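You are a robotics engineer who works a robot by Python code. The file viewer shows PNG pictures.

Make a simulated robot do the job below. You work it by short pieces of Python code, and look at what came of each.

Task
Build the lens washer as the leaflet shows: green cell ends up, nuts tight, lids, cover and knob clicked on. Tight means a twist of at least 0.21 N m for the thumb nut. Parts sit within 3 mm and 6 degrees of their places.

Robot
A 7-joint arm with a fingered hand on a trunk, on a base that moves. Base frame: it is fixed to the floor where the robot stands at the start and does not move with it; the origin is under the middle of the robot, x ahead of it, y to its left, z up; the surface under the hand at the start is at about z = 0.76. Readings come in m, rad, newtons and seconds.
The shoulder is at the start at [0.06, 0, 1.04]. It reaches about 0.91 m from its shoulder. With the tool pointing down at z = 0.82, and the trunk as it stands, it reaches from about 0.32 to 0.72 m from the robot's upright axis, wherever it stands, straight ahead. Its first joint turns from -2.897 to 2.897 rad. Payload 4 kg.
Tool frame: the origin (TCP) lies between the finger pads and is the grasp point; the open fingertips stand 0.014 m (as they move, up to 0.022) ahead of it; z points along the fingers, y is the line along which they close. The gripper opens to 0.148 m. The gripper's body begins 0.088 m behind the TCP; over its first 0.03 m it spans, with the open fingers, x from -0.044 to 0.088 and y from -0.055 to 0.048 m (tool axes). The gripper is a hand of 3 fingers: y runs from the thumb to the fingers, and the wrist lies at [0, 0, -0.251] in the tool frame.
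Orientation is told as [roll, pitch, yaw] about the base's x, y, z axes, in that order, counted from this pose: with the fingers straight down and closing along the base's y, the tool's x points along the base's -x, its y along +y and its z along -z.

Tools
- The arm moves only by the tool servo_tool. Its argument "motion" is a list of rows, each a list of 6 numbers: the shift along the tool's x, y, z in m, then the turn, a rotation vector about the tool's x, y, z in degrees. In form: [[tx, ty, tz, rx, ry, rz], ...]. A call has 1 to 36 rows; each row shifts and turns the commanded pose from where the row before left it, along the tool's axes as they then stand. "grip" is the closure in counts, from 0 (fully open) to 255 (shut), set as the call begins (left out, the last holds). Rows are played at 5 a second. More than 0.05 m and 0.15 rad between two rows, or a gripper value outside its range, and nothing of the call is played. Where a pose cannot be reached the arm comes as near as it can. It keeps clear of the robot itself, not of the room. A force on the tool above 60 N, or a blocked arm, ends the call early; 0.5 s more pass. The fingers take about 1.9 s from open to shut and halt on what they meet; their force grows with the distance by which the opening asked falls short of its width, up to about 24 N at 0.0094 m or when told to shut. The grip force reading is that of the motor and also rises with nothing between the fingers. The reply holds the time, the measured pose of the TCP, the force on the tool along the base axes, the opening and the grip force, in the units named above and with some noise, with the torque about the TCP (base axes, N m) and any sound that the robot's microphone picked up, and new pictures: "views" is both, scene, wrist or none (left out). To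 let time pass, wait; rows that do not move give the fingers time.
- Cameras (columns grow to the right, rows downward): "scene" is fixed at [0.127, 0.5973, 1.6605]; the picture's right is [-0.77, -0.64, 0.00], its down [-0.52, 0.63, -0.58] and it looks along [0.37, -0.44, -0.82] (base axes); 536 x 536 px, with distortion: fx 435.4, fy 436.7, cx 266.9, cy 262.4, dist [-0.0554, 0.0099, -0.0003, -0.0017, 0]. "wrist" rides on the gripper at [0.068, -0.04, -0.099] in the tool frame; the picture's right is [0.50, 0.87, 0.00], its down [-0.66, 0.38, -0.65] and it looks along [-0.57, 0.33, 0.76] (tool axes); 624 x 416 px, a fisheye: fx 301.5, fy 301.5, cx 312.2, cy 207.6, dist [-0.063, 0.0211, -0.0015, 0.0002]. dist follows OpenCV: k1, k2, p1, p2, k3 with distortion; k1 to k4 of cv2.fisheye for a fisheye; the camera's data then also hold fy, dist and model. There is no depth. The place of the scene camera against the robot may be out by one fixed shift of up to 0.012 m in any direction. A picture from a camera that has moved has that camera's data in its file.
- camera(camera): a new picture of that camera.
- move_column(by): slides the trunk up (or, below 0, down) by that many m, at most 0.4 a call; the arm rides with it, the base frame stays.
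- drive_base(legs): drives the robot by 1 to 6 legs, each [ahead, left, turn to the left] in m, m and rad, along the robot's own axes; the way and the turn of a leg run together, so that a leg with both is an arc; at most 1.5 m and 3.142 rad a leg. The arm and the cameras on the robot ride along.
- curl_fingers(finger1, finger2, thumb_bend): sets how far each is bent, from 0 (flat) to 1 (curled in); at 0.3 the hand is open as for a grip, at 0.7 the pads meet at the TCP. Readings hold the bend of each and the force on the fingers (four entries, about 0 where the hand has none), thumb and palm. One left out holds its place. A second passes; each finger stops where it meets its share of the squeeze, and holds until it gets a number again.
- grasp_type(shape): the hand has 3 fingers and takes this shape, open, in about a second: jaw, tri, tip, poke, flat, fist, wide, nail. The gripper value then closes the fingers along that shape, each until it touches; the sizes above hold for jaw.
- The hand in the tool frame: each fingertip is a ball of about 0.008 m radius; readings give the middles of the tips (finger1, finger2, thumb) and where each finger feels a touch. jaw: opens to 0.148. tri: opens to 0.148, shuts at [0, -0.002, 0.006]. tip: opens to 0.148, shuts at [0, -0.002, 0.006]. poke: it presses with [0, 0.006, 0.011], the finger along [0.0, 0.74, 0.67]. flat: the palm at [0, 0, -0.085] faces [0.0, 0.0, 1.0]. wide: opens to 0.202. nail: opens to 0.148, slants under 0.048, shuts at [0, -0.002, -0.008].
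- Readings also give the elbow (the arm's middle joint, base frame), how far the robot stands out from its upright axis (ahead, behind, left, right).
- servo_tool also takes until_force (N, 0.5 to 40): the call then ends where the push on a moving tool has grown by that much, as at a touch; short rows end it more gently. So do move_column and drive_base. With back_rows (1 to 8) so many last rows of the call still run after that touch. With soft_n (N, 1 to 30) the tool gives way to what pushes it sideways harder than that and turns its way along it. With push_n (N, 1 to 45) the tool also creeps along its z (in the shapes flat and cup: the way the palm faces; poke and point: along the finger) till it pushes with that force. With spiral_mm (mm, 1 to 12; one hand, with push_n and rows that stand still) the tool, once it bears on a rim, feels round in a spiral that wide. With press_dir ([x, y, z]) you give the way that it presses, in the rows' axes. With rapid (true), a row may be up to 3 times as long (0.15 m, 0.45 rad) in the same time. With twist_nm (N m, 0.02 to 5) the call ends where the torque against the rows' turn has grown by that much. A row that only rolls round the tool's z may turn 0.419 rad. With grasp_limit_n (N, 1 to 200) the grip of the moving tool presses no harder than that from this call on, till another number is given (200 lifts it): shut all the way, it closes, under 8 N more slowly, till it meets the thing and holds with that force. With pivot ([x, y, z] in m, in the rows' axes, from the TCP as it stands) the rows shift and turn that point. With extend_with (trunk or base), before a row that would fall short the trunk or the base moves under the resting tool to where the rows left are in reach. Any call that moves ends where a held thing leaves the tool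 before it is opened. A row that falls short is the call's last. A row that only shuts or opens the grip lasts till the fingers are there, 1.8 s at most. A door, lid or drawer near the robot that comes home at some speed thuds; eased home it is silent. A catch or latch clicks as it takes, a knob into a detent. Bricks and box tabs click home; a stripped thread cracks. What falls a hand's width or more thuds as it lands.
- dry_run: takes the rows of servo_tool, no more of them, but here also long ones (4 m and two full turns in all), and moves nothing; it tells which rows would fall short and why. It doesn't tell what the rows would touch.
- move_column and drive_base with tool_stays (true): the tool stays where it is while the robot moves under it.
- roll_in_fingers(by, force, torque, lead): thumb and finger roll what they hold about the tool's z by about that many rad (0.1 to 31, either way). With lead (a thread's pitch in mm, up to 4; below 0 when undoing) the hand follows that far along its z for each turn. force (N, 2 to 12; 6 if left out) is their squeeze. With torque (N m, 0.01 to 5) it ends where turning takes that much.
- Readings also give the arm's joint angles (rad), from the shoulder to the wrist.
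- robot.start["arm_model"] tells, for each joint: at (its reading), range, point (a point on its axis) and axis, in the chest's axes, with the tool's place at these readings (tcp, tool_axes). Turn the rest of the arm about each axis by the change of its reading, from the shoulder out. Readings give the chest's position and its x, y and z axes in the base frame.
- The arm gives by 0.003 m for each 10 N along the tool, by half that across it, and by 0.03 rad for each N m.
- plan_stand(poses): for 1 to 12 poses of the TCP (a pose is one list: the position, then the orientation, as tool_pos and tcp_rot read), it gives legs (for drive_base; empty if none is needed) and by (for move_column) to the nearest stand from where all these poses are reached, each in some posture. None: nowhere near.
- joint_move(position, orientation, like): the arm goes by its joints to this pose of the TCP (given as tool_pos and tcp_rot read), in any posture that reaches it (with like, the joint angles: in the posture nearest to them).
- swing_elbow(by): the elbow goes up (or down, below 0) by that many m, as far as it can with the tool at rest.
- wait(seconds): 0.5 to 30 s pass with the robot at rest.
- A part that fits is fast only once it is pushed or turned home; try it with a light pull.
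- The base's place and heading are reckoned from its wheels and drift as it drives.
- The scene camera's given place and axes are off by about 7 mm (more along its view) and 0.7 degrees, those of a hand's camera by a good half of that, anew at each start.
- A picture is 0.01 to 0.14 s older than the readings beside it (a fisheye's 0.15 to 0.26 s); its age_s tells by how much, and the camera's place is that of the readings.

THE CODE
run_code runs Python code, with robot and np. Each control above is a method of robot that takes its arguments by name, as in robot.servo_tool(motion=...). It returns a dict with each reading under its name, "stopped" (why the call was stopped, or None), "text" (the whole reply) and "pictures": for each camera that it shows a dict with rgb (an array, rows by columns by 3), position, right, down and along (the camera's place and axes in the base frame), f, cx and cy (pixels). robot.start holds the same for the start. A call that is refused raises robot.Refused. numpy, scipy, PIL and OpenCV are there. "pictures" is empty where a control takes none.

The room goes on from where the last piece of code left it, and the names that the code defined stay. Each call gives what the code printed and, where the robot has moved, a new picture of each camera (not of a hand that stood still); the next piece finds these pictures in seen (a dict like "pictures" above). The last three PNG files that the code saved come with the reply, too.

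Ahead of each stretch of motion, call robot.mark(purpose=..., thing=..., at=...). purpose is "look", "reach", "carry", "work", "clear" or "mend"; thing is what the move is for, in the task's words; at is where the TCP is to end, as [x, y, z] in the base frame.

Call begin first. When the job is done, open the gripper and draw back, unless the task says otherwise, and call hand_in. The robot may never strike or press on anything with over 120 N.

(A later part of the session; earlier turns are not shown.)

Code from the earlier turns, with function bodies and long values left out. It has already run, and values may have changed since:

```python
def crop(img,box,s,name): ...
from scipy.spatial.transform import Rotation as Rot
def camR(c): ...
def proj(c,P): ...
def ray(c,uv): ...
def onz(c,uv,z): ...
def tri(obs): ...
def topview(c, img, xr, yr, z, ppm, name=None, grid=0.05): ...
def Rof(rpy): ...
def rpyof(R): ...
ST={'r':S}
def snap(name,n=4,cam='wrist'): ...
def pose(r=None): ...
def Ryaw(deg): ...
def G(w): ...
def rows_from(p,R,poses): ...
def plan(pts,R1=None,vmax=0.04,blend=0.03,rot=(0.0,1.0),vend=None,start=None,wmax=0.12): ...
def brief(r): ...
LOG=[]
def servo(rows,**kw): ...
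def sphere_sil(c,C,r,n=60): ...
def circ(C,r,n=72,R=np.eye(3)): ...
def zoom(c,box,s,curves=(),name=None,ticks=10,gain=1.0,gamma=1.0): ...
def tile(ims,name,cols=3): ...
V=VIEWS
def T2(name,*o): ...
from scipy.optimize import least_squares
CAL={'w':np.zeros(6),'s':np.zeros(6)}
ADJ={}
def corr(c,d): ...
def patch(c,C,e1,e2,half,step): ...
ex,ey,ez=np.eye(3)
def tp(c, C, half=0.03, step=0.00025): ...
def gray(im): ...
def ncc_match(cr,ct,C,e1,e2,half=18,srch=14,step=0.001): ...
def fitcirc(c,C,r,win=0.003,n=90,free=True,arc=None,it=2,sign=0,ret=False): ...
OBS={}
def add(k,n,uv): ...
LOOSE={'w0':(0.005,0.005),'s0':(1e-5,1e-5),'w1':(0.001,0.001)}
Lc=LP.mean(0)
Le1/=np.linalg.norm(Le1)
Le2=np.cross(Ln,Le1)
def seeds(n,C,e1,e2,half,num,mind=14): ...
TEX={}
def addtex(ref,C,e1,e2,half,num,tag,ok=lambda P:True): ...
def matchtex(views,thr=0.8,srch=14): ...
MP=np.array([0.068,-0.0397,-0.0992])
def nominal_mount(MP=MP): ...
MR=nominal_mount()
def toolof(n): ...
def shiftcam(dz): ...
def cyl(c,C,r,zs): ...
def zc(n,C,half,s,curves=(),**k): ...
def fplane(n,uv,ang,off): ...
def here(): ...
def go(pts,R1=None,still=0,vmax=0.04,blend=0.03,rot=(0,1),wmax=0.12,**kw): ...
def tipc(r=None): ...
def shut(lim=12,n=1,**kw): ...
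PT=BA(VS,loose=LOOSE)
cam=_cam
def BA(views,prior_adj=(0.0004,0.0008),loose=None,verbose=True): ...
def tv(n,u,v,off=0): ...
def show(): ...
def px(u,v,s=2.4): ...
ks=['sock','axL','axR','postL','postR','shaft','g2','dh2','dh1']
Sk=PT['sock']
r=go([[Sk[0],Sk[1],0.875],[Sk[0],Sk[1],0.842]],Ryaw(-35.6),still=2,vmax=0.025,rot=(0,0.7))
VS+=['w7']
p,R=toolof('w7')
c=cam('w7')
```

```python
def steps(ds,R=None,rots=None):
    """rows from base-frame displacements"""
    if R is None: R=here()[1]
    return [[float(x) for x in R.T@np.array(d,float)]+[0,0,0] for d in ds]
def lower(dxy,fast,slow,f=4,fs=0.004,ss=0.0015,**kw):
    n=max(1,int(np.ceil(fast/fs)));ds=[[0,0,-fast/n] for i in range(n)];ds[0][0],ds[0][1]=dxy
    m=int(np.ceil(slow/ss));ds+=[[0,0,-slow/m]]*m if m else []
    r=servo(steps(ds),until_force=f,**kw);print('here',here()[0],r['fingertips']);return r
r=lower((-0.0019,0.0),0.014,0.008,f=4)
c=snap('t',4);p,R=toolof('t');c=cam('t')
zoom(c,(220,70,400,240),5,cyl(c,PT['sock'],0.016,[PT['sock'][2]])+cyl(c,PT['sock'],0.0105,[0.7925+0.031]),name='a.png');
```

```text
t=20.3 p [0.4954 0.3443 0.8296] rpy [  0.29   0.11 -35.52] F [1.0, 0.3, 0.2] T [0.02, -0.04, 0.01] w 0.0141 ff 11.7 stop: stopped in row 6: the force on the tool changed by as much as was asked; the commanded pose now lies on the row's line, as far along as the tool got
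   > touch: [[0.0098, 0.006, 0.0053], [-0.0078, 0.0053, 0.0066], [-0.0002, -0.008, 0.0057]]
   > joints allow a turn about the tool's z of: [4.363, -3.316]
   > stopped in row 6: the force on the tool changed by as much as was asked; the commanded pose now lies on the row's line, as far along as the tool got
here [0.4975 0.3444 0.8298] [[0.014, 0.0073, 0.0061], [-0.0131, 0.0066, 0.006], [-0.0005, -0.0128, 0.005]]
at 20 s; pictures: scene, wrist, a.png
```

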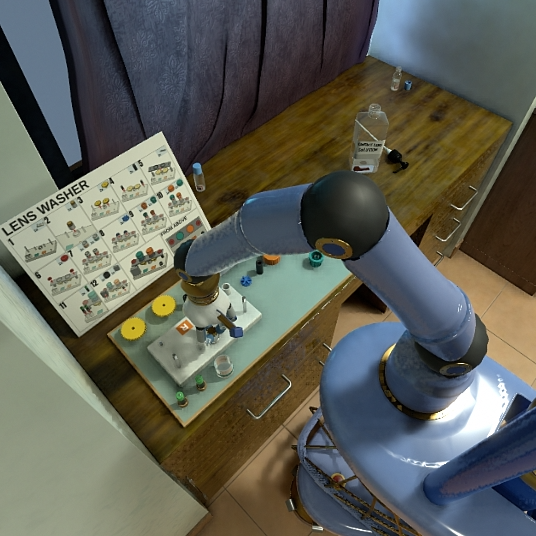

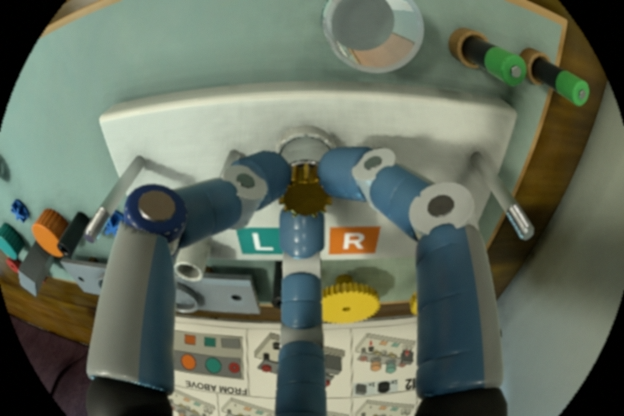

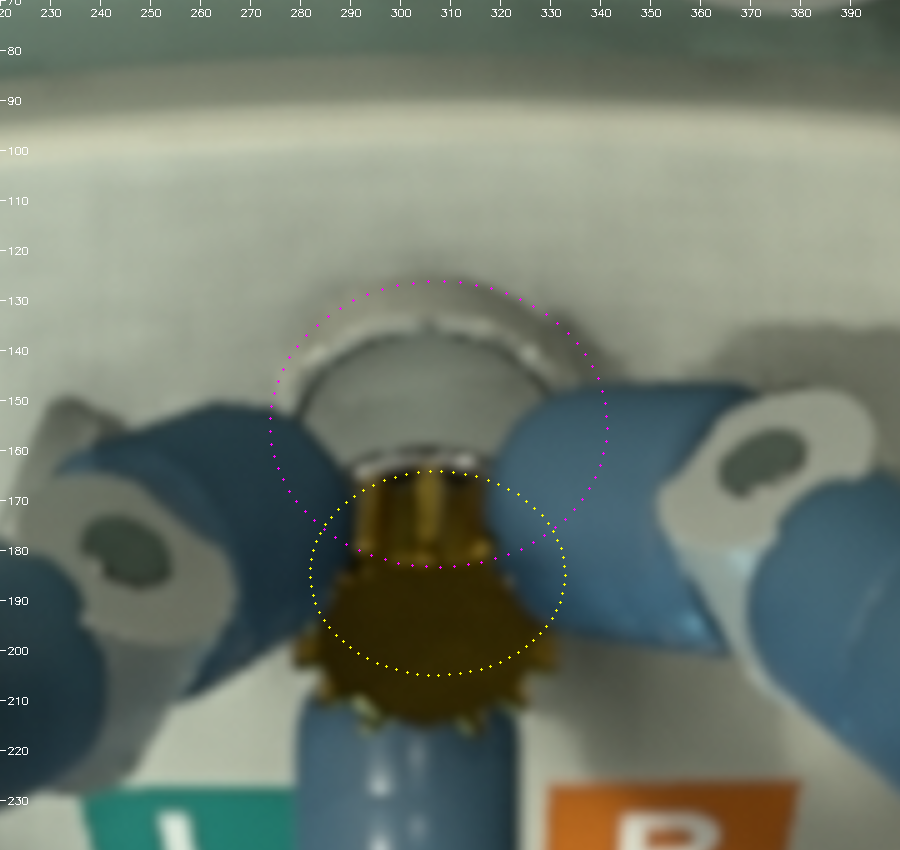

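```python
V['w8']=V['t'];matchtex(['w8'],srch=8);VS+=['w8']
LOOSE.update({n:(0.002,0.002) for n in('w2','w3','w5','w6','w7','w8')})
BA(VS)
for n in VS+['w4']:
    if n[0]=='w':
        p,R=toolof(n);c=corr(V[n],np.zeros(6));Rg=camR(c)@MR.T;pg=c['position']-Rg@MP
        print(n,'BA',p,np.degrees(rpyof(R)).round(2),'| BA-cam',((p-pg)*1000).round(1),'| BA-tool',((p-V[n]['read']['tool_pos'])*1000).round(1),np.degrees(rpyof(R)-V[n]['read']['tcp_rot']).round(2),'| cam-tool',((pg-V[n]['read']['tool_pos'])*1000).round(1),V[n]['age_s'])
print(LOG[-1]['text'])
```

```text
{'w8': 32}
w tool [0.32 4.8  6.5 ] [-0.389  0.184  0.126] s [  8.3 -11.6  -4.4] [ 0.34 -0.88 -0.33]
w0 70 med 0.06 0 [ 0.22 -1.04 -0.97] [ 0.053 -0.128  0.117]
w1 150 med 0.07 1 [-0.87 -0.36  1.12] [-0.112 -0.007  0.064]
w2 60 med 0.07 0 [-0.31  0.8  -1.7 ] [0.059 0.086 0.066]
w3 17 med 0.08 1 [-0.35  0.34  0.33] [-0.013  0.015 -0.069]
s0 131 med 0.06 0 [-0. -0.  0.] [ 0. -0.  0.]
w5 9 med 0.12 0 [ 0.15 -0.06 -0.56] [-0.027  0.021 -0.202]
w6 87 med 0.06 0 [ 1.27 -0.94 -0.12] [ 0.044 -0.047  0.11 ]
w7 39 med 0.08 0 [ 1.29 -0.37  0.95] [-0.012 -0.025  0.019]
w8 32 med 0.08 0 [-1.14  1.01  0.  ] [ 0.005 -0.012 -0.004]
w0 BA [ 0.3957 -0.0296  1.0133] [-0.04 -0.05  0.1 ] | BA-cam [ 0.4 -0.8 -0.8] | BA-tool [ 1.4 -1.  -0.6] [ 0.01 -0.05  0.1 ] | cam-tool [ 1.1 -0.2  0.1] 0.237
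w1 BA [0.4354 0.1471 1.0141] [-0.09 -0.02 -0.14] | BA-cam [-0.9 -0.5  1. ] | BA-tool [0.4 0.3 0.7] [-0.03 -0.02 -0.02] | cam-tool [ 1.3  0.8 -0.4] 0.223
w2 BA [0.5015 0.0107 0.9035] [ 0.11  0.09 -0.07] | BA-cam [-0.5  1.  -1.8] | BA-tool [ 0.8  1.7 -0.3] [0.16 0.09 0.04] | cam-tool [1.3 0.7 1.4] 0.246
w3 BA [ 0.51   -0.0225  0.8456] [   0.      0.02 -120.  ] | BA-cam [-0.5  0.3  0.3] | BA-tool [ 0.6  1.6 -0.2] [ 0.   -0.04 -0.14] | cam-tool [ 1.1  1.3 -0.5] 0.227
w5 BA [ 0.5074 -0.0169  0.8011] [  -0.07    0.02 -120.05] | BA-cam [-0.2 -0.1 -0.5] | BA-tool [ 1.8  1.9 -0.3] [-0.07 -0.04 -0.19] | cam-tool [1.9 2.  0.2] 0.226
w6 BA [0.4983 0.3128 0.9042] [ -0.08  -0.17 -60.03] | BA-cam [ 1.4 -0.7 -0.1] | BA-tool [ 1.2 -0.1 -0.7] [-0.02  0.06  0.07] | cam-tool [-0.3  0.6 -0.6] 0.242
w7 BA [0.4992 0.347  0.8433] [  0.27   0.06 -35.44] | BA-cam [ 1.3 -0.4  1. ] | BA-tool [0.7 1.2 0.4] [-0.02 -0.05  0.09] | cam-tool [-0.6  1.6 -0.6] 0.241
w8 BA [0.4963 0.3455 0.8298] [  0.27   0.08 -35.46] | BA-cam [-1.1  1.   0. ] | BA-tool [0.9 1.2 0.2] [-0.01 -0.04  0.06] | cam-tool [2.1 0.1 0.2] 0.227
w4 BA [ 0.5076 -0.0167  0.8014] [  -0.1     0.06 -119.86] | BA-cam [0. 0. 0.] | BA-tool [1.9 2.  0.2] [-0.1  0.   0. ] | cam-tool [1.9 2.  0.2] 0.227
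clock: 20.3
tool_pos: [0.4954, 0.3443, 0.8296]
tcp_rot: [0.005, 0.002, -0.62]
force: [1.0, 0.3, 0.2]
torque: [0.02, -0.04, 0.01]
gripper_width: 0.0141
finger_force: 11.7
shape: jaw
bend: [0.66, 0.67, 0.66]
finger forces: [12.6, 12.6, 0.0, 0.0, 11.2, 0.0]
fingertips: [[0.014, 0.0073, 0.0061], [-0.0131, 0.0066, 0.006], [-0.0005, -0.0128, 0.005]]
touch: [[0.0098, 0.006, 0.0053], [-0.0078, 0.0053, 0.0066], [-0.0002, -0.008, 0.0057]]
joint angles: [-0.648, 0.55, -0.298, 1.948, 0.253, 0.679, -0.761]
elbow: [0.2725, 0.2899, 1.3114]
joints allow a turn about the tool's z of: [4.363, -3.316]
trunk travel left (down, up): [-0.476, 0.114]
robot x, y, heading: [0.0386, 0.1713, -0.003]
stands out: [0.513, 0.326, 0.33, 0.304]
chest position: [0.0417, 0.175, 1.0413]
chest axes: [[1.0, -0.0021, -0.0002], [0.0021, 1.0, -0.0002], [0.0002, 0.0002, 1.0]]
stopped in row 6: the force on the tool changed by as much as was asked; the commanded pose now lies on the row's line, as far along as the tool got
at 20 s; pictures: none, as the robot has not moved
```

```python
MEAN_OFF=np.array([0.001,0.0012,0.0])
def here():
    r=ST['r'];c=corr(robot.camera(camera='wrist')['pictures']['wrist'],np.zeros(6));R=camR(c)@MR.T;pc=c['position']-R@MP
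    p,Rt=pose(r);return 0.75*(p+MEAN_OFF)+0.25*pc,Rot.from_matrix([R,Rt]).mean().as_matrix()
r=servo([[0]*6]*6,push_n=8);print(r['fingertips'],here()[0])
c=snap('t',4);p,R=toolof('t');c=cam('t')
zoom(c,(220,70,400,240),5,name='a.png');
```

```text
t=21.7 p [0.4967 0.3447 0.8216] rpy [  0.34   0.   -35.52] F [1.2, -0.8, 7.2] T [0.04, -0.04, -0.01] w 0.0145 ff 12.4 stop: None
   > mean force: [1.35, -1.26, 3.18]
   > touch: [[0.0101, 0.0046, 0.0064], [-0.0077, 0.0047, 0.0071], [0.001, -0.0089, 0.0062]]
   > joints allow a turn about the tool's z of: [4.538, -3.316]
[[0.0137, 0.0073, 0.0045], [-0.0121, 0.0061, 0.0065], [-0.0005, -0.0128, 0.005]] [0.4977 0.3457 0.822 ]
at 22 s; pictures: scene, wrist, a.png
```

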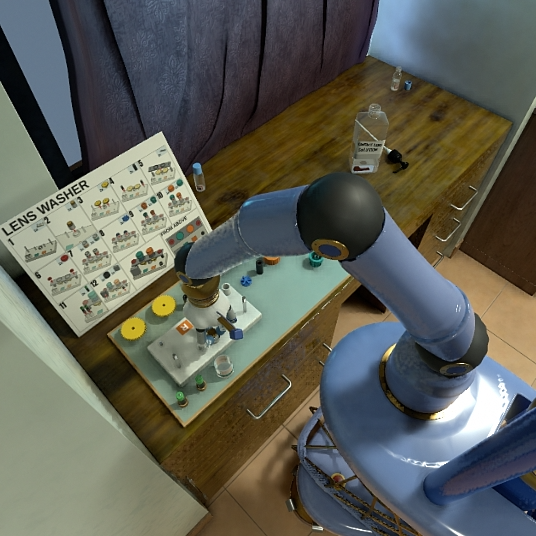

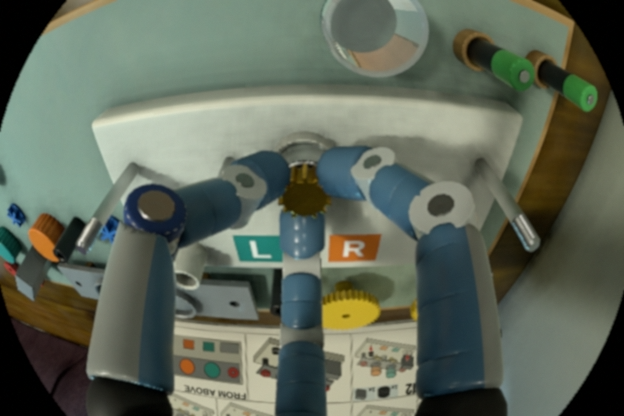

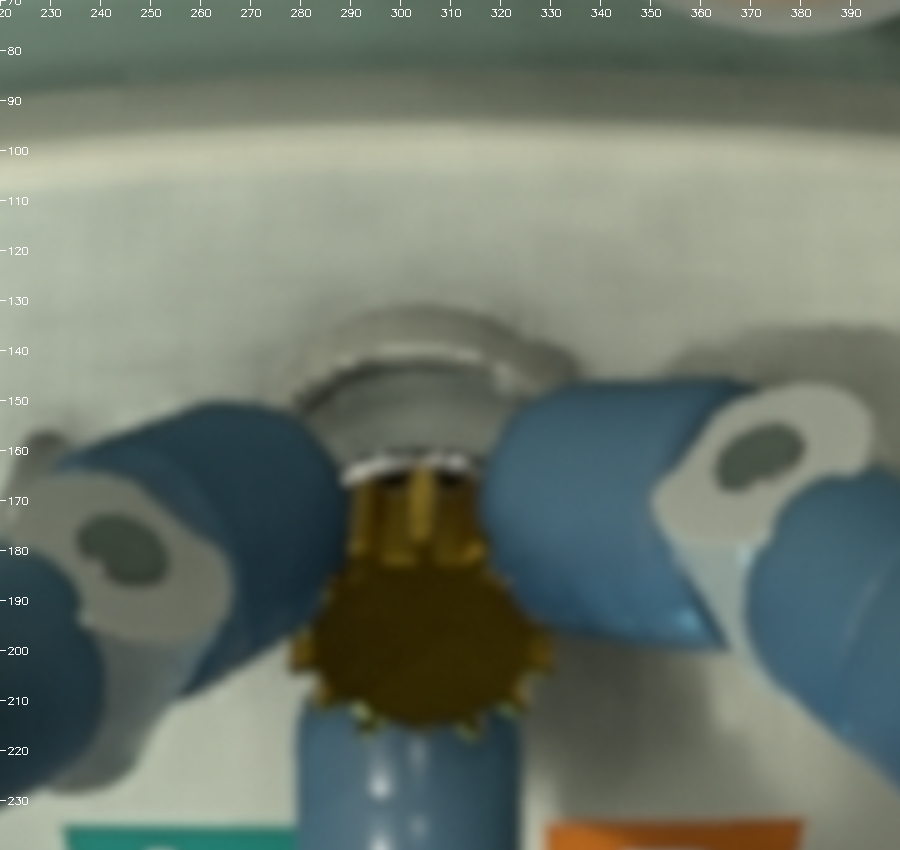

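```python
robot.mark(purpose='clear',thing='motor',at=[0.498,0.346,0.87])
r=servo(steps([[0,0,0.001],[0,0,0]]),grip=G(0.030))
g=PT['g1'];p,R=here()
robot.mark(purpose='reach',thing='first gear',at=[g[0],g[1],0.803])
r=go([[p[0],p[1],0.872]],vmax=0.03)
r=go([[0.56,0.355,0.885],[g[0],g[1],0.853]],Ryaw(-20),grip=G(0.072),still=2)
c=snap('w9',6);crop(c['rgb'],(0,0,624,416),2.4,'a.png')
```

```text
t=22.6 p [0.4961 0.3462 0.8211] rpy [  0.29   0.11 -35.52] F [0.4, 0.3, 0.4] T [0.01, 0.01, 0.02] w 0.0201 ff 0.1 stop: None
   > touch: [-, [-0.01, 0.0055, 0.0095], [0.0008, -0.011, 0.009]]
   > joints allow a turn about the tool's z of: [4.538, -3.316]
t=23.5 p [0.4955 0.3474 0.8724] rpy [  0.34   0.11 -35.52] F [-0.4, 0.0, -0.4] T [-0.03, 0.0, 0.01] w 0.0312 ff 0.1 stop: None
   > joints allow a turn about the tool's z of: [4.363, -3.316]
t=25.2 p [0.6366 0.3624 0.8508] rpy [ -0.23   0.34 -19.82] F [0.7, -0.2, -0.5] T [-0.02, -0.02, -0.03] w 0.0718 ff 0.0 stop: None
   > mean force: [0.29, -0.11, -0.3]
   > joints allow a turn about the tool's z of: [4.363, -2.618]
at 25 s; pictures: scene, wrist, a.png
```

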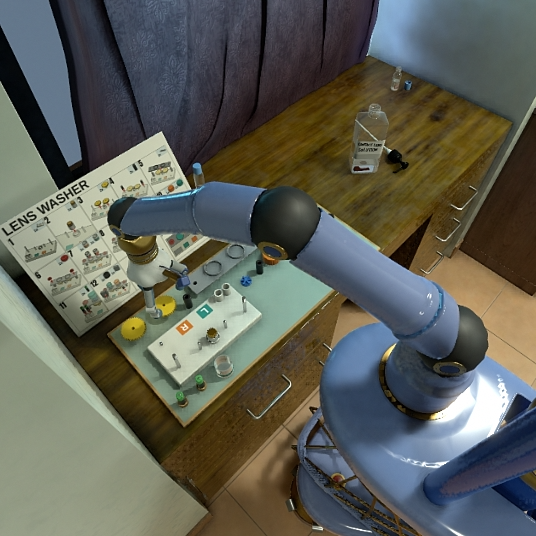

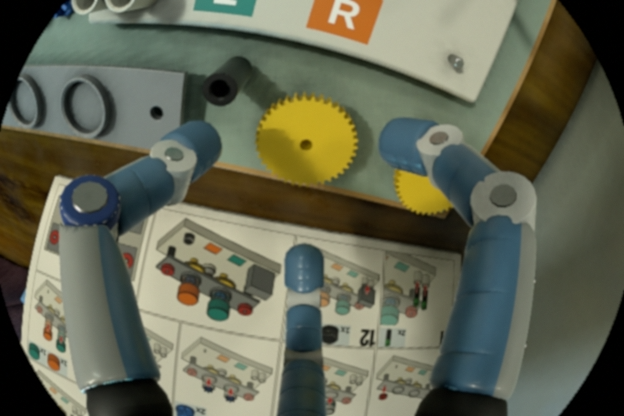

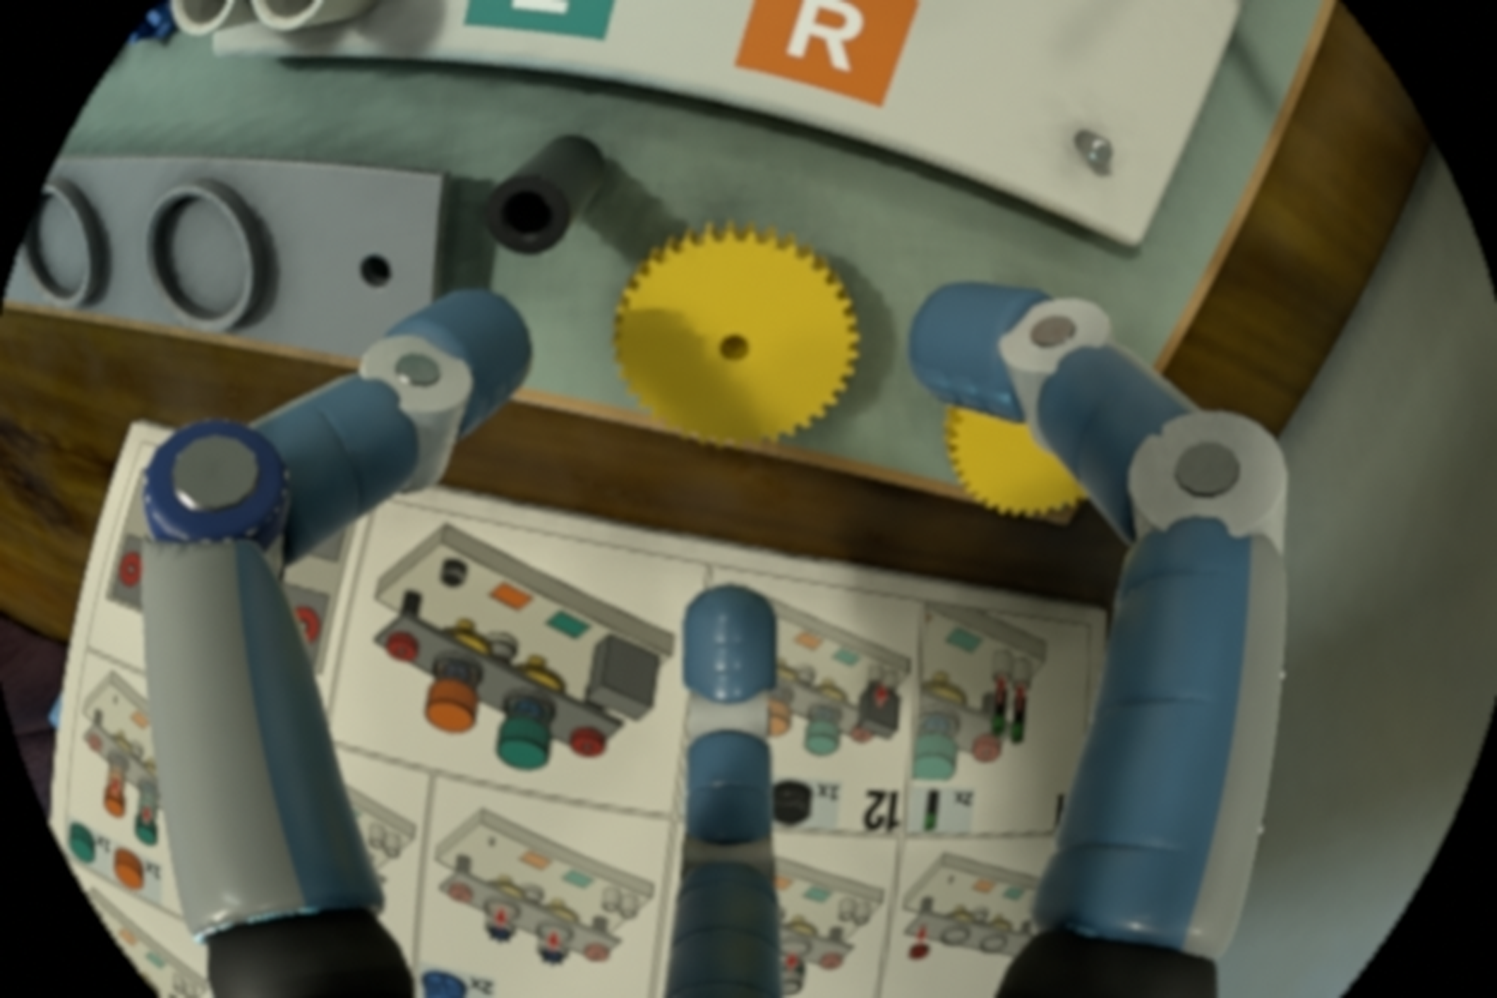

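```python
def blob(n,C,rad,dark=True):
    """centroid of a dark spot near C, in the top view at C's height"""
    c=cam(n);st=rad/20;g=gray(patch(c,C,ex,ey,40,st));a=np.arange(-40,41);A,B=np.meshgrid(a,a);cx=cy=0
    for i in range(4):
        d=np.hypot(A-cx,B-cy);bg=np.median(g[(d>28)&(d<36)]);w=(bg-g) if dark else (g-bg)
        m=np.percentile(w[d<24],97);w=np.clip(w/m,0.3,0.55)-0.3;w[d>30]=0
        cx=(w*A).sum()/w.sum();cy=(w*B).sum()/w.sum()
    return proj(c,np.asarray(C)+cx*st*ex+cy*st*ey)[0]
def newview(n,srch=8,ba=True,thr=0.8):
    # start from the blended pose reading; position loose, rotation tight
    c=corr(V[n],np.zeros(6));R=camR(c)@MR.T;pc=c['position']-R@MP;p=np.array(V[n]['read']['tool_pos'])+MEAN_OFF
    V[n]['position']=c['position']+0.75*(p-pc)
    LOOSE[n]=(0.0008,0.0012);matchtex([n],srch=srch,thr=thr)
    if n not in VS: VS.append(n)
    if ba: BA(VS,verbose=False);vinfo(n)
def vinfo(n):
    ks=[k for k in OBS if n in OBS[k] and k in PT]
    e=[np.linalg.norm(proj(cam(n),PT[k])[0]-OBS[k][n]) for k in ks] or [0];p,R=toolof(n)
    print(n,len(ks),'med %.2f'%np.median(e),'>1:',[k for k,x in zip(ks,e) if x>1],'TCP',p,np.degrees(rpyof(R)).round(2),'-read',((p-V[n]['read']['tool_pos'])*1000).round(1))
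for n in('w2','w3','w5','w6','w7','w8'):
    c=corr(V[n],np.zeros(6));R=camR(c)@MR.T;pc=c['position']-R@MP;p=np.array(V[n]['read']['tool_pos'])+MEAN_OFF
    d=0.75*(p-pc);V[n]['position']=V[n]['position']+d;ADJ[n]=ADJ[n]-np.r_[camR(c).T@d,0,0,0];LOOSE[n]=(0.0008,0.0012) if n not in('w2','w3') else (0.0012,0.0015)
newview('w9')
add('g1','w9',blob('w9',PT['g1'],0.003));add('dh2','w9',blob('w9',PT['dh2'],0.004));add('g1','w7',blob('w7',PT['g1'],0.003));add('dh2','w7',blob('w7',PT['dh2'],0.004))
add('sp2','w9',(526/2.4-.3,212/2.4-.3));add('sp2','w1',(841/2.4,563/2.4));add('sp2','s0',(100+391/4.5-.4,180+527/4.5-.4))
BA(VS);show()
g=PT['g1'];c=cam('w9')
a=zoom(c,(235,75,375,200),6,cyl(c,g,0.028,[g[2],g[2]-0.008]))
c=cam('w8');b=zoom(c,(300,260,400,340),7,cyl(c,g,0.028,[g[2],g[2]-0.008])+cyl(c,g,0.008,[0.770]),gain=1.3)
tile([a,b],'a.png',2)
```

```text
{'w9': 47}
w9 47 med 0.06 >1: [] TCP [0.6371 0.3631 0.8505] [ -0.31   0.19 -19.88] -read [ 0.5  0.7 -0.3]
w tool [0.47 5.18 6.5 ] [-0.351  0.156  0.177] s [  7.6 -11.4  -7. ] [ 0.33 -0.85 -0.26]
w0 70 med 0.07 0 [ 0.01 -1.72 -0.55] [ 0.077 -0.152  0.105]
w1 151 med 0.07 1 [-0.74 -0.69  1.67] [-0.08 -0.02  0.06]
w2 60 med 0.07 0 [-0.09 -0.15 -0.52] [0.072 0.049 0.044]
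w3 17 med 0.09 1 [-0.66  0.12 -0.  ] [ 0.006  0.026 -0.039]
s0 132 med 0.06 0 [-0. -0.  0.] [ 0. -0.  0.]
w5 9 med 0.14 0 [ 0.18  0.22 -0.59] [-0.017  0.001 -0.13 ]
w6 100 med 0.07 0 [ 0.49 -0.82 -0.3 ] [ 0.03  -0.052  0.088]
w7 41 med 0.08 0 [0.25 0.14 0.43] [-0.001 -0.06   0.038]
w8 32 med 0.08 0 [-0.1   0.5   0.23] [ 0.012 -0.017  0.011]
w9 50 med 0.06 0 [-0.35  0.16  0.18] [-0.092  0.094 -0.038]
motor [ 0.5079 -0.0181  0.7988]; imp1 [0.5214 0.0302 0.7784]; nut1 [ 0.6268 -0.0479  0.7851]; nut2 [ 0.6109 -0.1146  0.7843]; tbask [0.4546 0.0235 0.7981]; obask [ 0.4548 -0.0631  0.7986]; cov1 [0.5837 0.047  0.8225]; dh1 [0.6172 0.0793 0.7865]; g1 [0.6393 0.3646 0.8011]; g2 [0.6473 0.4492 0.8011]; dh2 [0.6356 0.2707 0.7872]; postL [0.4887 0.2521 0.8526]; axL [0.4944 0.3105 0.8216]; axR [0.5006 0.3837 0.8233]; shaft [0.5731 0.4329 0.8022]; tubeA [0.5589 0.2653 0.8169]; tubeB [0.5566 0.2423 0.8175]; sock [0.4975 0.3474 0.8006]; labR [0.5655 0.371  0.7928]; labL [0.5605 0.3119 0.7923]; postLf [0.4886 0.2523 0.7914]; postRf [0.5058 0.4429 0.7923]; axLf [0.494 0.311 0.792]; axRf [0.5005 0.3839 0.7925]; postR [0.5072 0.4432 0.8519]; sp2 [0.6102 0.3176 0.8079];
at 25 s; pictures: a.png
```

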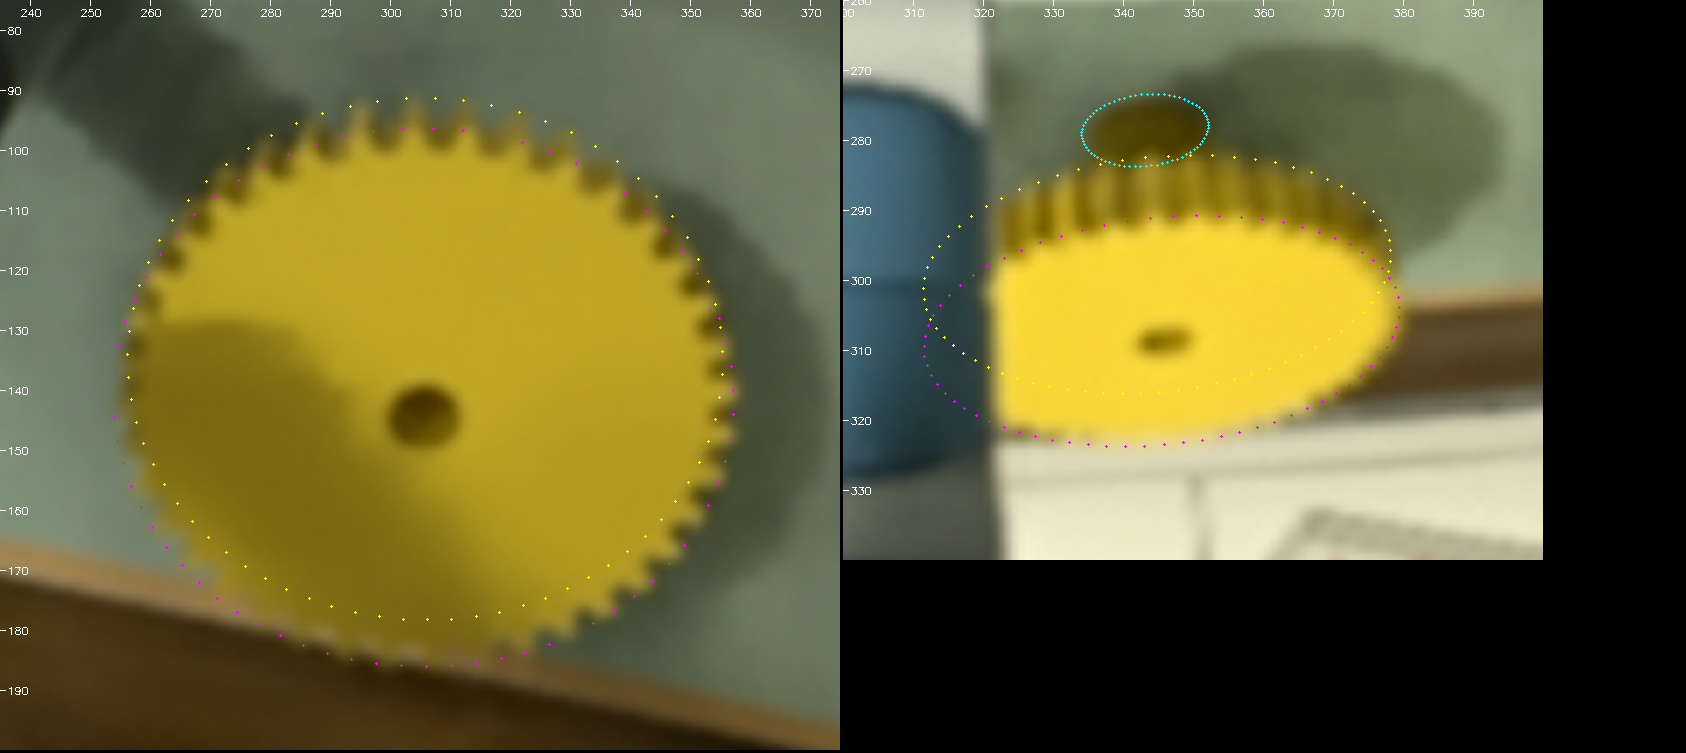

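```python
def go(pts,R1=None,still=0,vmax=0.04,blend=0.03,rot=(0,1),wmax=0.12,frm=None,**kw):
    p,R=toolof(frm) if frm else here();rows=rows_from(p,R,plan(pts,R1,vmax,blend,rot,wmax=wmax,start=(p,R)))+[[0]*6]*still
    return servo(rows,**kw)
def look(n,ba=True,**k):
    snap(n,4);newview(n,ba=ba,**k);return cam(n)
def pnp(n):
    """pose of one view against the fixed map"""
    ks=[k for k in OBS if n in OBS[k] and k in PT and len(OBS[k])>2];X=np.array([PT[k] for k in ks]);U=np.array([OBS[k][n] for k in ks]);a,b=LOOSE[n]
    def f(d):
        pr=d/np.r_[[a]*3,[b]*3]
        if not ks: return pr
        e=(proj(cam(n,CAL,{n:d}),X)-U)/0.3;m=np.linalg.norm(e,axis=1,keepdims=True)+1e-9
        return np.r_[(e*np.sqrt(4*np.log1p(m*m/4))/m).ravel(),pr]
    ADJ[n]=least_squares(f,ADJ.get(n,np.zeros(6)),x_scale=0.001).x;vinfo(n)
def quick(n,**k):
    snap(n,4)
    for o in OBS.values(): o.pop(n,None)
    ADJ.pop(n,None);newview(n,ba=False,**k);VS.remove(n);pnp(n);return cam(n)
g=PT['g1']
r=go([[g[0],g[1],0.825],[g[0],g[1],0.803]],Ryaw(-5),grip=G(0.069),still=2,vmax=0.02,rot=(0,0.6),frm='w9')
c=quick('q');p,R=toolof('q');print('gear rel TCP',(onz(c,blob('q',g,0.003),g[2])[0]-p)*1000,r['fingertips'],tipc())
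zoom(c,(170,100,440,300),4,cyl(c,g,0.028,[g[2]]),name='a.png',ticks=20);
```

```text
t=27.0 p [0.6405 0.3626 0.8047] rpy [ 0.11 -0.23 -5.16] F [-0.3, 0.2, 0.4] T [-0.02, -0.01, -0.01] w 0.0684 ff 0.0 stop: None
   > mean force: [0.04, -0.27, -0.29]
   > joints allow a turn about the tool's z of: [4.712, -2.269]
{'q': 19}
q 19 med 0.26 >1: [] TCP [0.6409 0.365  0.8056] [ 0.05 -0.14 -5.22] -read [0.4 2.4 0.9]
gear rel TCP [-1.2384 -0.0141 -4.5703] [[0.0356, 0.0215, 0.0049], [-0.0364, 0.0207, 0.0052], [0.0006, -0.0421, 0.0058]] (array([-0.0002, -0.0002,  0.0053]), np.float64(0.04185722326153362))
at 27 s; pictures: scene, wrist, a.png
```

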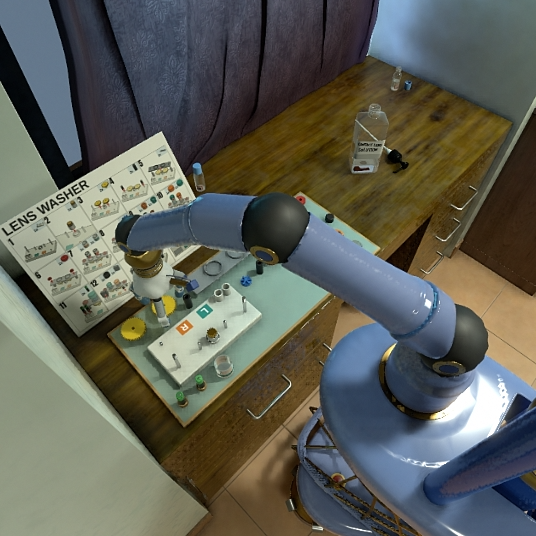

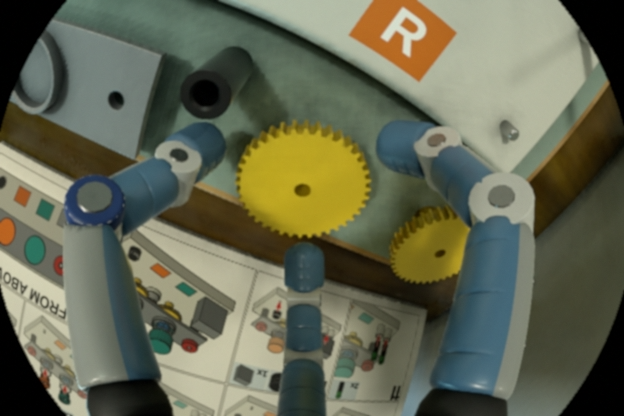

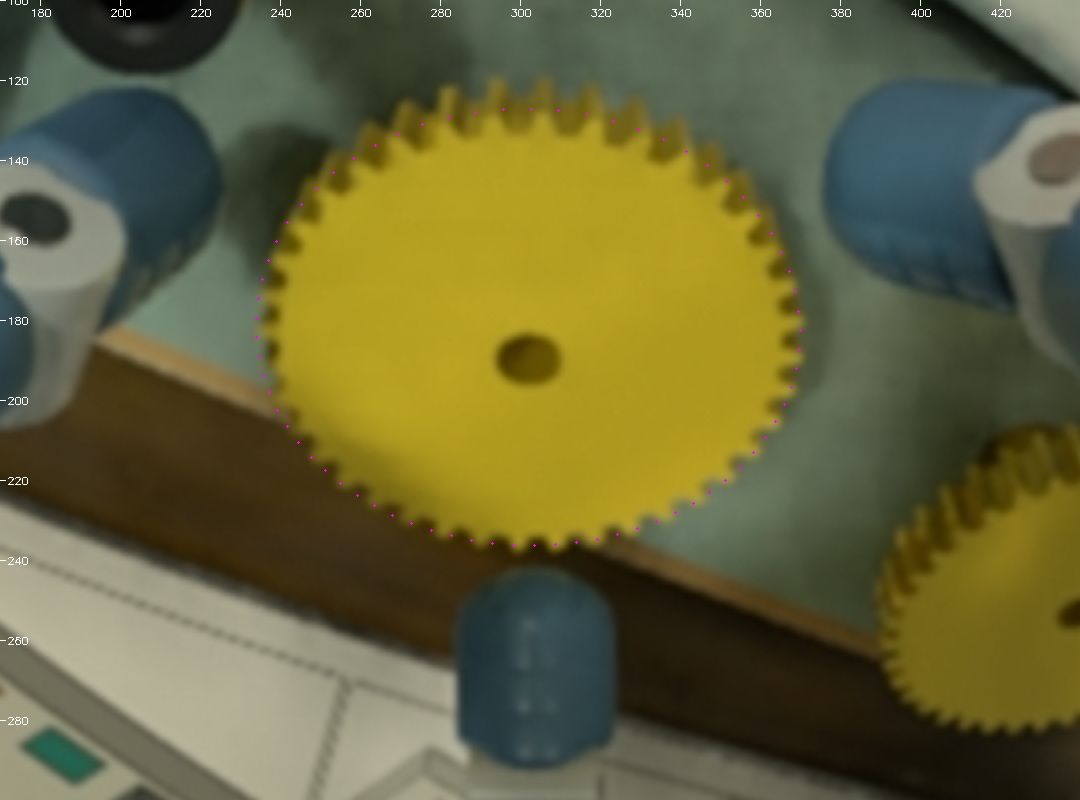

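```python
r=servo(steps([[-0.0012,0,-0.0026]]))
r=shut(7)
c=quick('q');p,R=toolof('q');print('gear rel TCP',(onz(c,blob('q',g,0.003),g[2])[0]-p)*1000)
zoom(c,(170,100,440,300),4,cyl(c,g,0.028,[g[2]]),name='a.png',ticks=20);
```

```text
t=27.5 p [0.639  0.3632 0.8015] rpy [ 0.   -0.23 -5.16] F [0.2, -0.6, -0.8] T [-0.01, 0.02, 0.02] w 0.0684 ff 0.1 stop: None
   > joints allow a turn about the tool's z of: [4.712, -2.269]
t=29.1 p [0.6393 0.3632 0.8017] rpy [ 0.   -0.23 -5.16] F [0.1, -0.1, 0.2] T [-0.01, 0.01, 0.01] w 0.0488 ff 7.0 stop: None
   > mean force: [-0.23, 0.0, 0.03]
   > touch: [[0.0221, 0.0128, 0.0055], [-0.0234, 0.0133, 0.0057], [-0.0011, -0.026, 0.0053]]
   > joints allow a turn about the tool's z of: [4.712, -2.269]
[[0.0275, 0.0158, 0.0057], [-0.0278, 0.0169, 0.0062], [-0.0001, -0.0315, 0.0056]] [5.0, 5.7, 0.0, 0.0, 5.6, 0.0] (array([-0.0005,  0.0004,  0.0058]), np.float64(0.03191865373487269))
{'q': 21}
q 21 med 0.37 >1: ['L61'] TCP [0.6392 0.3647 0.8026] [ 0.1  -0.3  -5.21] -read [-0.1  1.5  0.9]
gear rel TCP [ 0.3178  0.4131 -1.535 ]
at 29 s; pictures: scene, wrist, a.png
```

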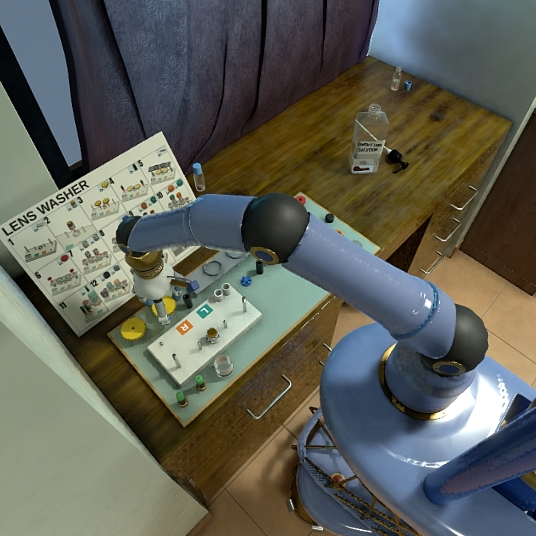

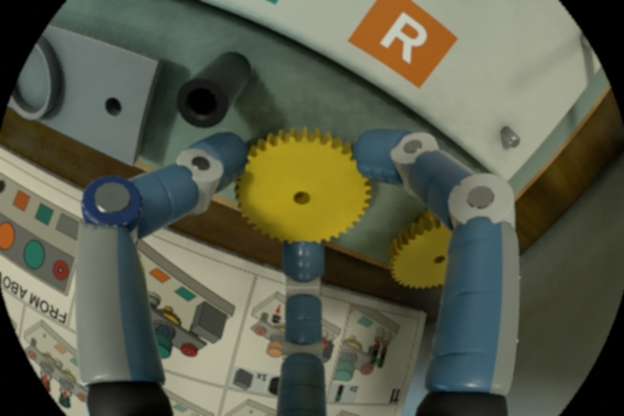

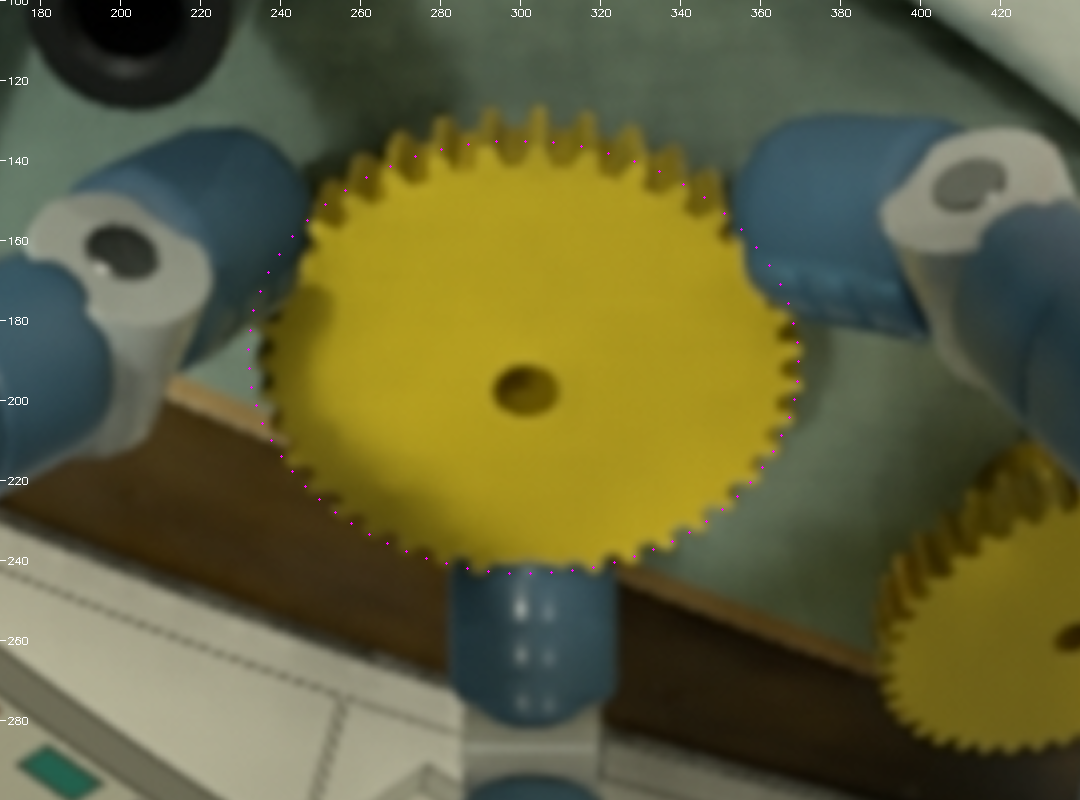

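```python
HELD=R.T@(onz(c,blob('q',g,0.003),g[2])[0]-p);print(HELD)
robot.mark(purpose='carry',thing='first gear',at=[0.494,0.311,0.825])
A=PT['axL']
r=go([[p[0],p[1],0.905],[A[0],A[1],0.915],[A[0],A[1],0.893]],Ryaw(-25.5),still=2,rot=(0.15,0.8),blend=0.05,frm='q',grasp_limit_n=12)
c=look('w10');p,R=toolof('w10');print(r['fingertips'],tipc())
Hc=p+R@HELD
zoom(c,(200,50,440,260),5,[proj(c,PT[k]) for k in('axL','axLf')]+cyl(c,Hc,0.028,[Hc[2]])+cyl(c,PT['sock'],0.0105,[0.822]),name='a.png',ticks=10);print(Hc,onz(c,blob('w10',Hc,0.003),Hc[2]))
```

```text
[-0.0003  0.0004  0.0015]
t=31.6 p [0.4943 0.308  0.8935] rpy [  0.    -0.06 -25.32] F [-0.7, 0.5, 0.3] T [-0.02, -0.02, -0.01] w 0.0487 ff 11.6 stop: None
   > mean force: [0.03, 0.41, -0.37]
   > touch: [[0.0224, 0.012, 0.0052], [-0.024, 0.0125, 0.0054], [-0.0013, -0.025, 0.0059]]
   > joints allow a turn about the tool's z of: [4.712, -3.142]
{'w10': 102}
w10 102 med 0.06 >1: [] TCP [0.4952 0.3087 0.8934] [  0.08  -0.07 -25.26] -read [ 0.9  0.7 -0.1]
[[0.0274, 0.0149, 0.0051], [-0.0278, 0.0163, 0.0056], [0.0004, -0.0317, 0.0063]] (array([-0.0006, -0.    ,  0.0057]), np.float64(0.031714419986489495))
[0.4956 0.309  0.8919] [[0.4966 0.3087 0.8919]]
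at 32 s; pictures: scene, wrist, a.png
```

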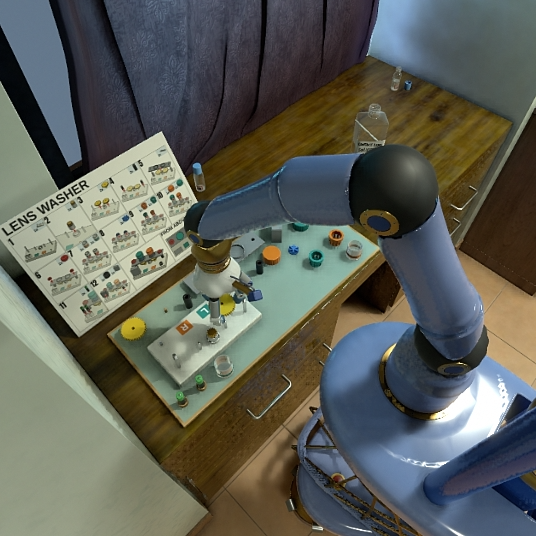

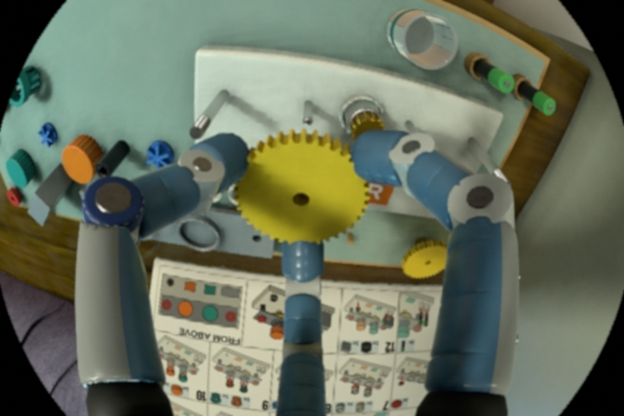

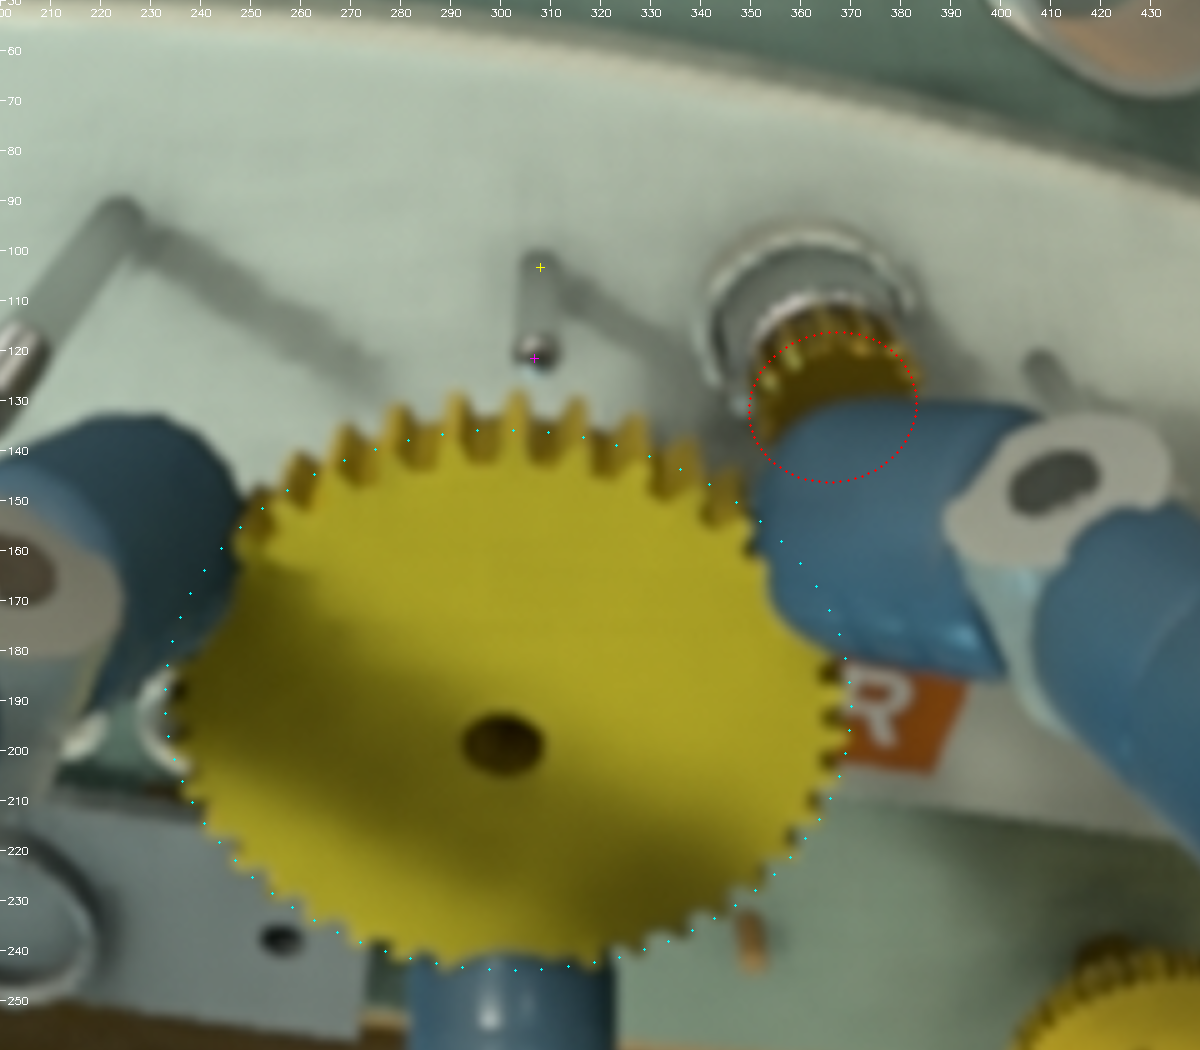

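```python
add('axL','w10',(307.3,120.6));add('axLf','w10',(307.8,103.6));add('postLf','w10',(223.5,93.5));add('axRf','w10',(407.6,123.0))
add('axLf','w7',(236.2,137.5));add('axRf','w7',(372.0,135.5))
BA(VS,verbose=False);show()
p,R=toolof('w10');HELD=R.T@(np.array([0.4963,0.3088,0.8919])-np.array([0.4952,0.3087,0.8934]))
A=(PT['axL']+PT['axLf'])/2;T=A-R@HELD
r=go([[T[0],T[1],0.880],[T[0],T[1],0.860]],Ryaw(-25.3),still=2,vmax=0.015,frm='w10')
c=quick('q');p,R=toolof('q');Hc=p+R@HELD;print('err',(A-Hc)*1000)
```

```text
motor [ 0.5079 -0.0181  0.7988]; imp1 [0.5214 0.0301 0.7784]; nut1 [ 0.6268 -0.0479  0.785 ]; nut2 [ 0.6109 -0.1146  0.7842]; tbask [0.4546 0.0234 0.7981]; obask [ 0.4548 -0.0631  0.7985]; cov1 [0.5838 0.047  0.8224]; dh1 [0.6173 0.0793 0.7864]; g1 [0.6393 0.3646 0.8011]; g2 [0.6473 0.4493 0.8012]; dh2 [0.6356 0.2707 0.7872]; postL [0.4887 0.2521 0.8525]; axL [0.4941 0.3107 0.8217]; axR [0.5006 0.3838 0.8233]; shaft [0.5731 0.433  0.8022]; tubeA [0.5589 0.2653 0.8169]; tubeB [0.5566 0.2423 0.8174]; sock [0.4974 0.3475 0.8006]; labR [0.5655 0.3711 0.7928]; labL [0.5605 0.3119 0.7923]; postLf [0.4884 0.2521 0.792 ]; postRf [0.5058 0.4429 0.7924]; axLf [0.4941 0.3109 0.7922]; axRf [0.5007 0.3846 0.7919]; postR [0.5072 0.4432 0.852 ]; sp2 [0.6102 0.3176 0.8079]; 
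t=33.0 p [0.4928 0.3095 0.8593] rpy [  0.11   0.   -25.21] F [-0.3, 0.8, -0.3] T [-0.02, -0.01, 0.01] w 0.0486 ff 11.8 stop: None
   > mean force: [-0.25, -0.08, -0.24]
   > touch: [[0.0218, 0.0124, 0.0051], [-0.0241, 0.0135, 0.0056], [-0.0005, -0.0263, 0.0057]]
   > joints allow a turn about the tool's z of: [4.712, -3.142]
{'q': 76}
q 75 med 0.09 >1: [] TCP [0.4929 0.3108 0.8592] [ -0.05   0.06 -25.31] -read [ 0.1  1.3 -0.1]
err [  0.1161  -0.0796 -50.7957]
at 33 s; pictures: scene, wrist
```

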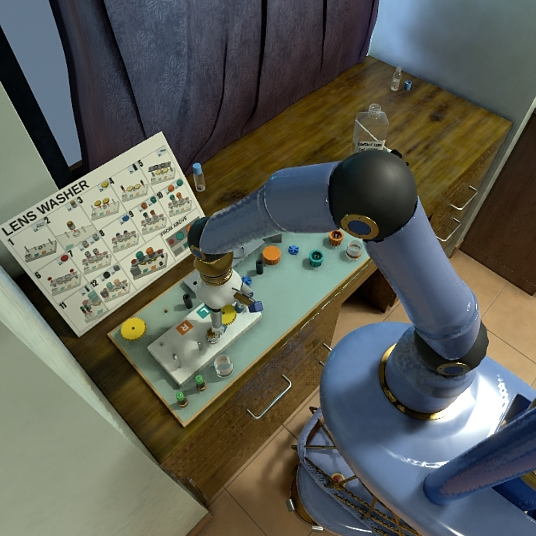

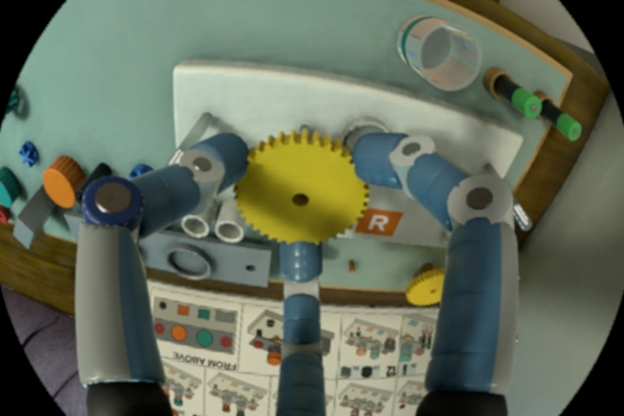

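```python
def down(dz,f=4,dxy=(0,0),**kw):
    ds=[[0,0,-d] for d in dz];ds[0][0],ds[0][1]=dxy
    r=servo(steps(ds),until_force=f,**kw);print('here',here()[0],r['fingertips']);return r
r=down([0.002]*4+[0.004]*6+[0.0015]*5,f=4)
c=quick('q');zoom(c,(200,80,440,260),4,name='a.png');
```

```text
t=36.7 p [0.4929 0.3095 0.8238] rpy [  0.11   0.   -25.21] F [-0.1, -0.9, 1.3] T [-0.05, -0.01, -0.02] w 0.0488 ff 12.1 stop: stopped in row 15: the force on the tool changed by as much as was asked; the commanded pose now lies on the row's line, as far along as the tool got
   > touch: [[0.0219, 0.0129, 0.0047], [-0.0251, 0.0133, 0.0063], [-0.0006, -0.026, 0.006]]
   > joints allow a turn about the tool's z of: [4.712, -3.142]
   > stopped in row 15: the force on the tool changed by as much as was asked; the commanded pose now lies on the row's line, as far along as the tool got
here [0.4933 0.3111 0.8235] [[0.0271, 0.0146, 0.005], [-0.0278, 0.0163, 0.0055], [0.0004, -0.0317, 0.0063]]
{'q': 46}
q 45 med 0.10 >1: [] TCP [0.4929 0.3105 0.8235] [  0.04  -0.01 -25.14] -read [ 0.   1.  -0.3]
at 37 s; pictures: scene, wrist, a.png
```

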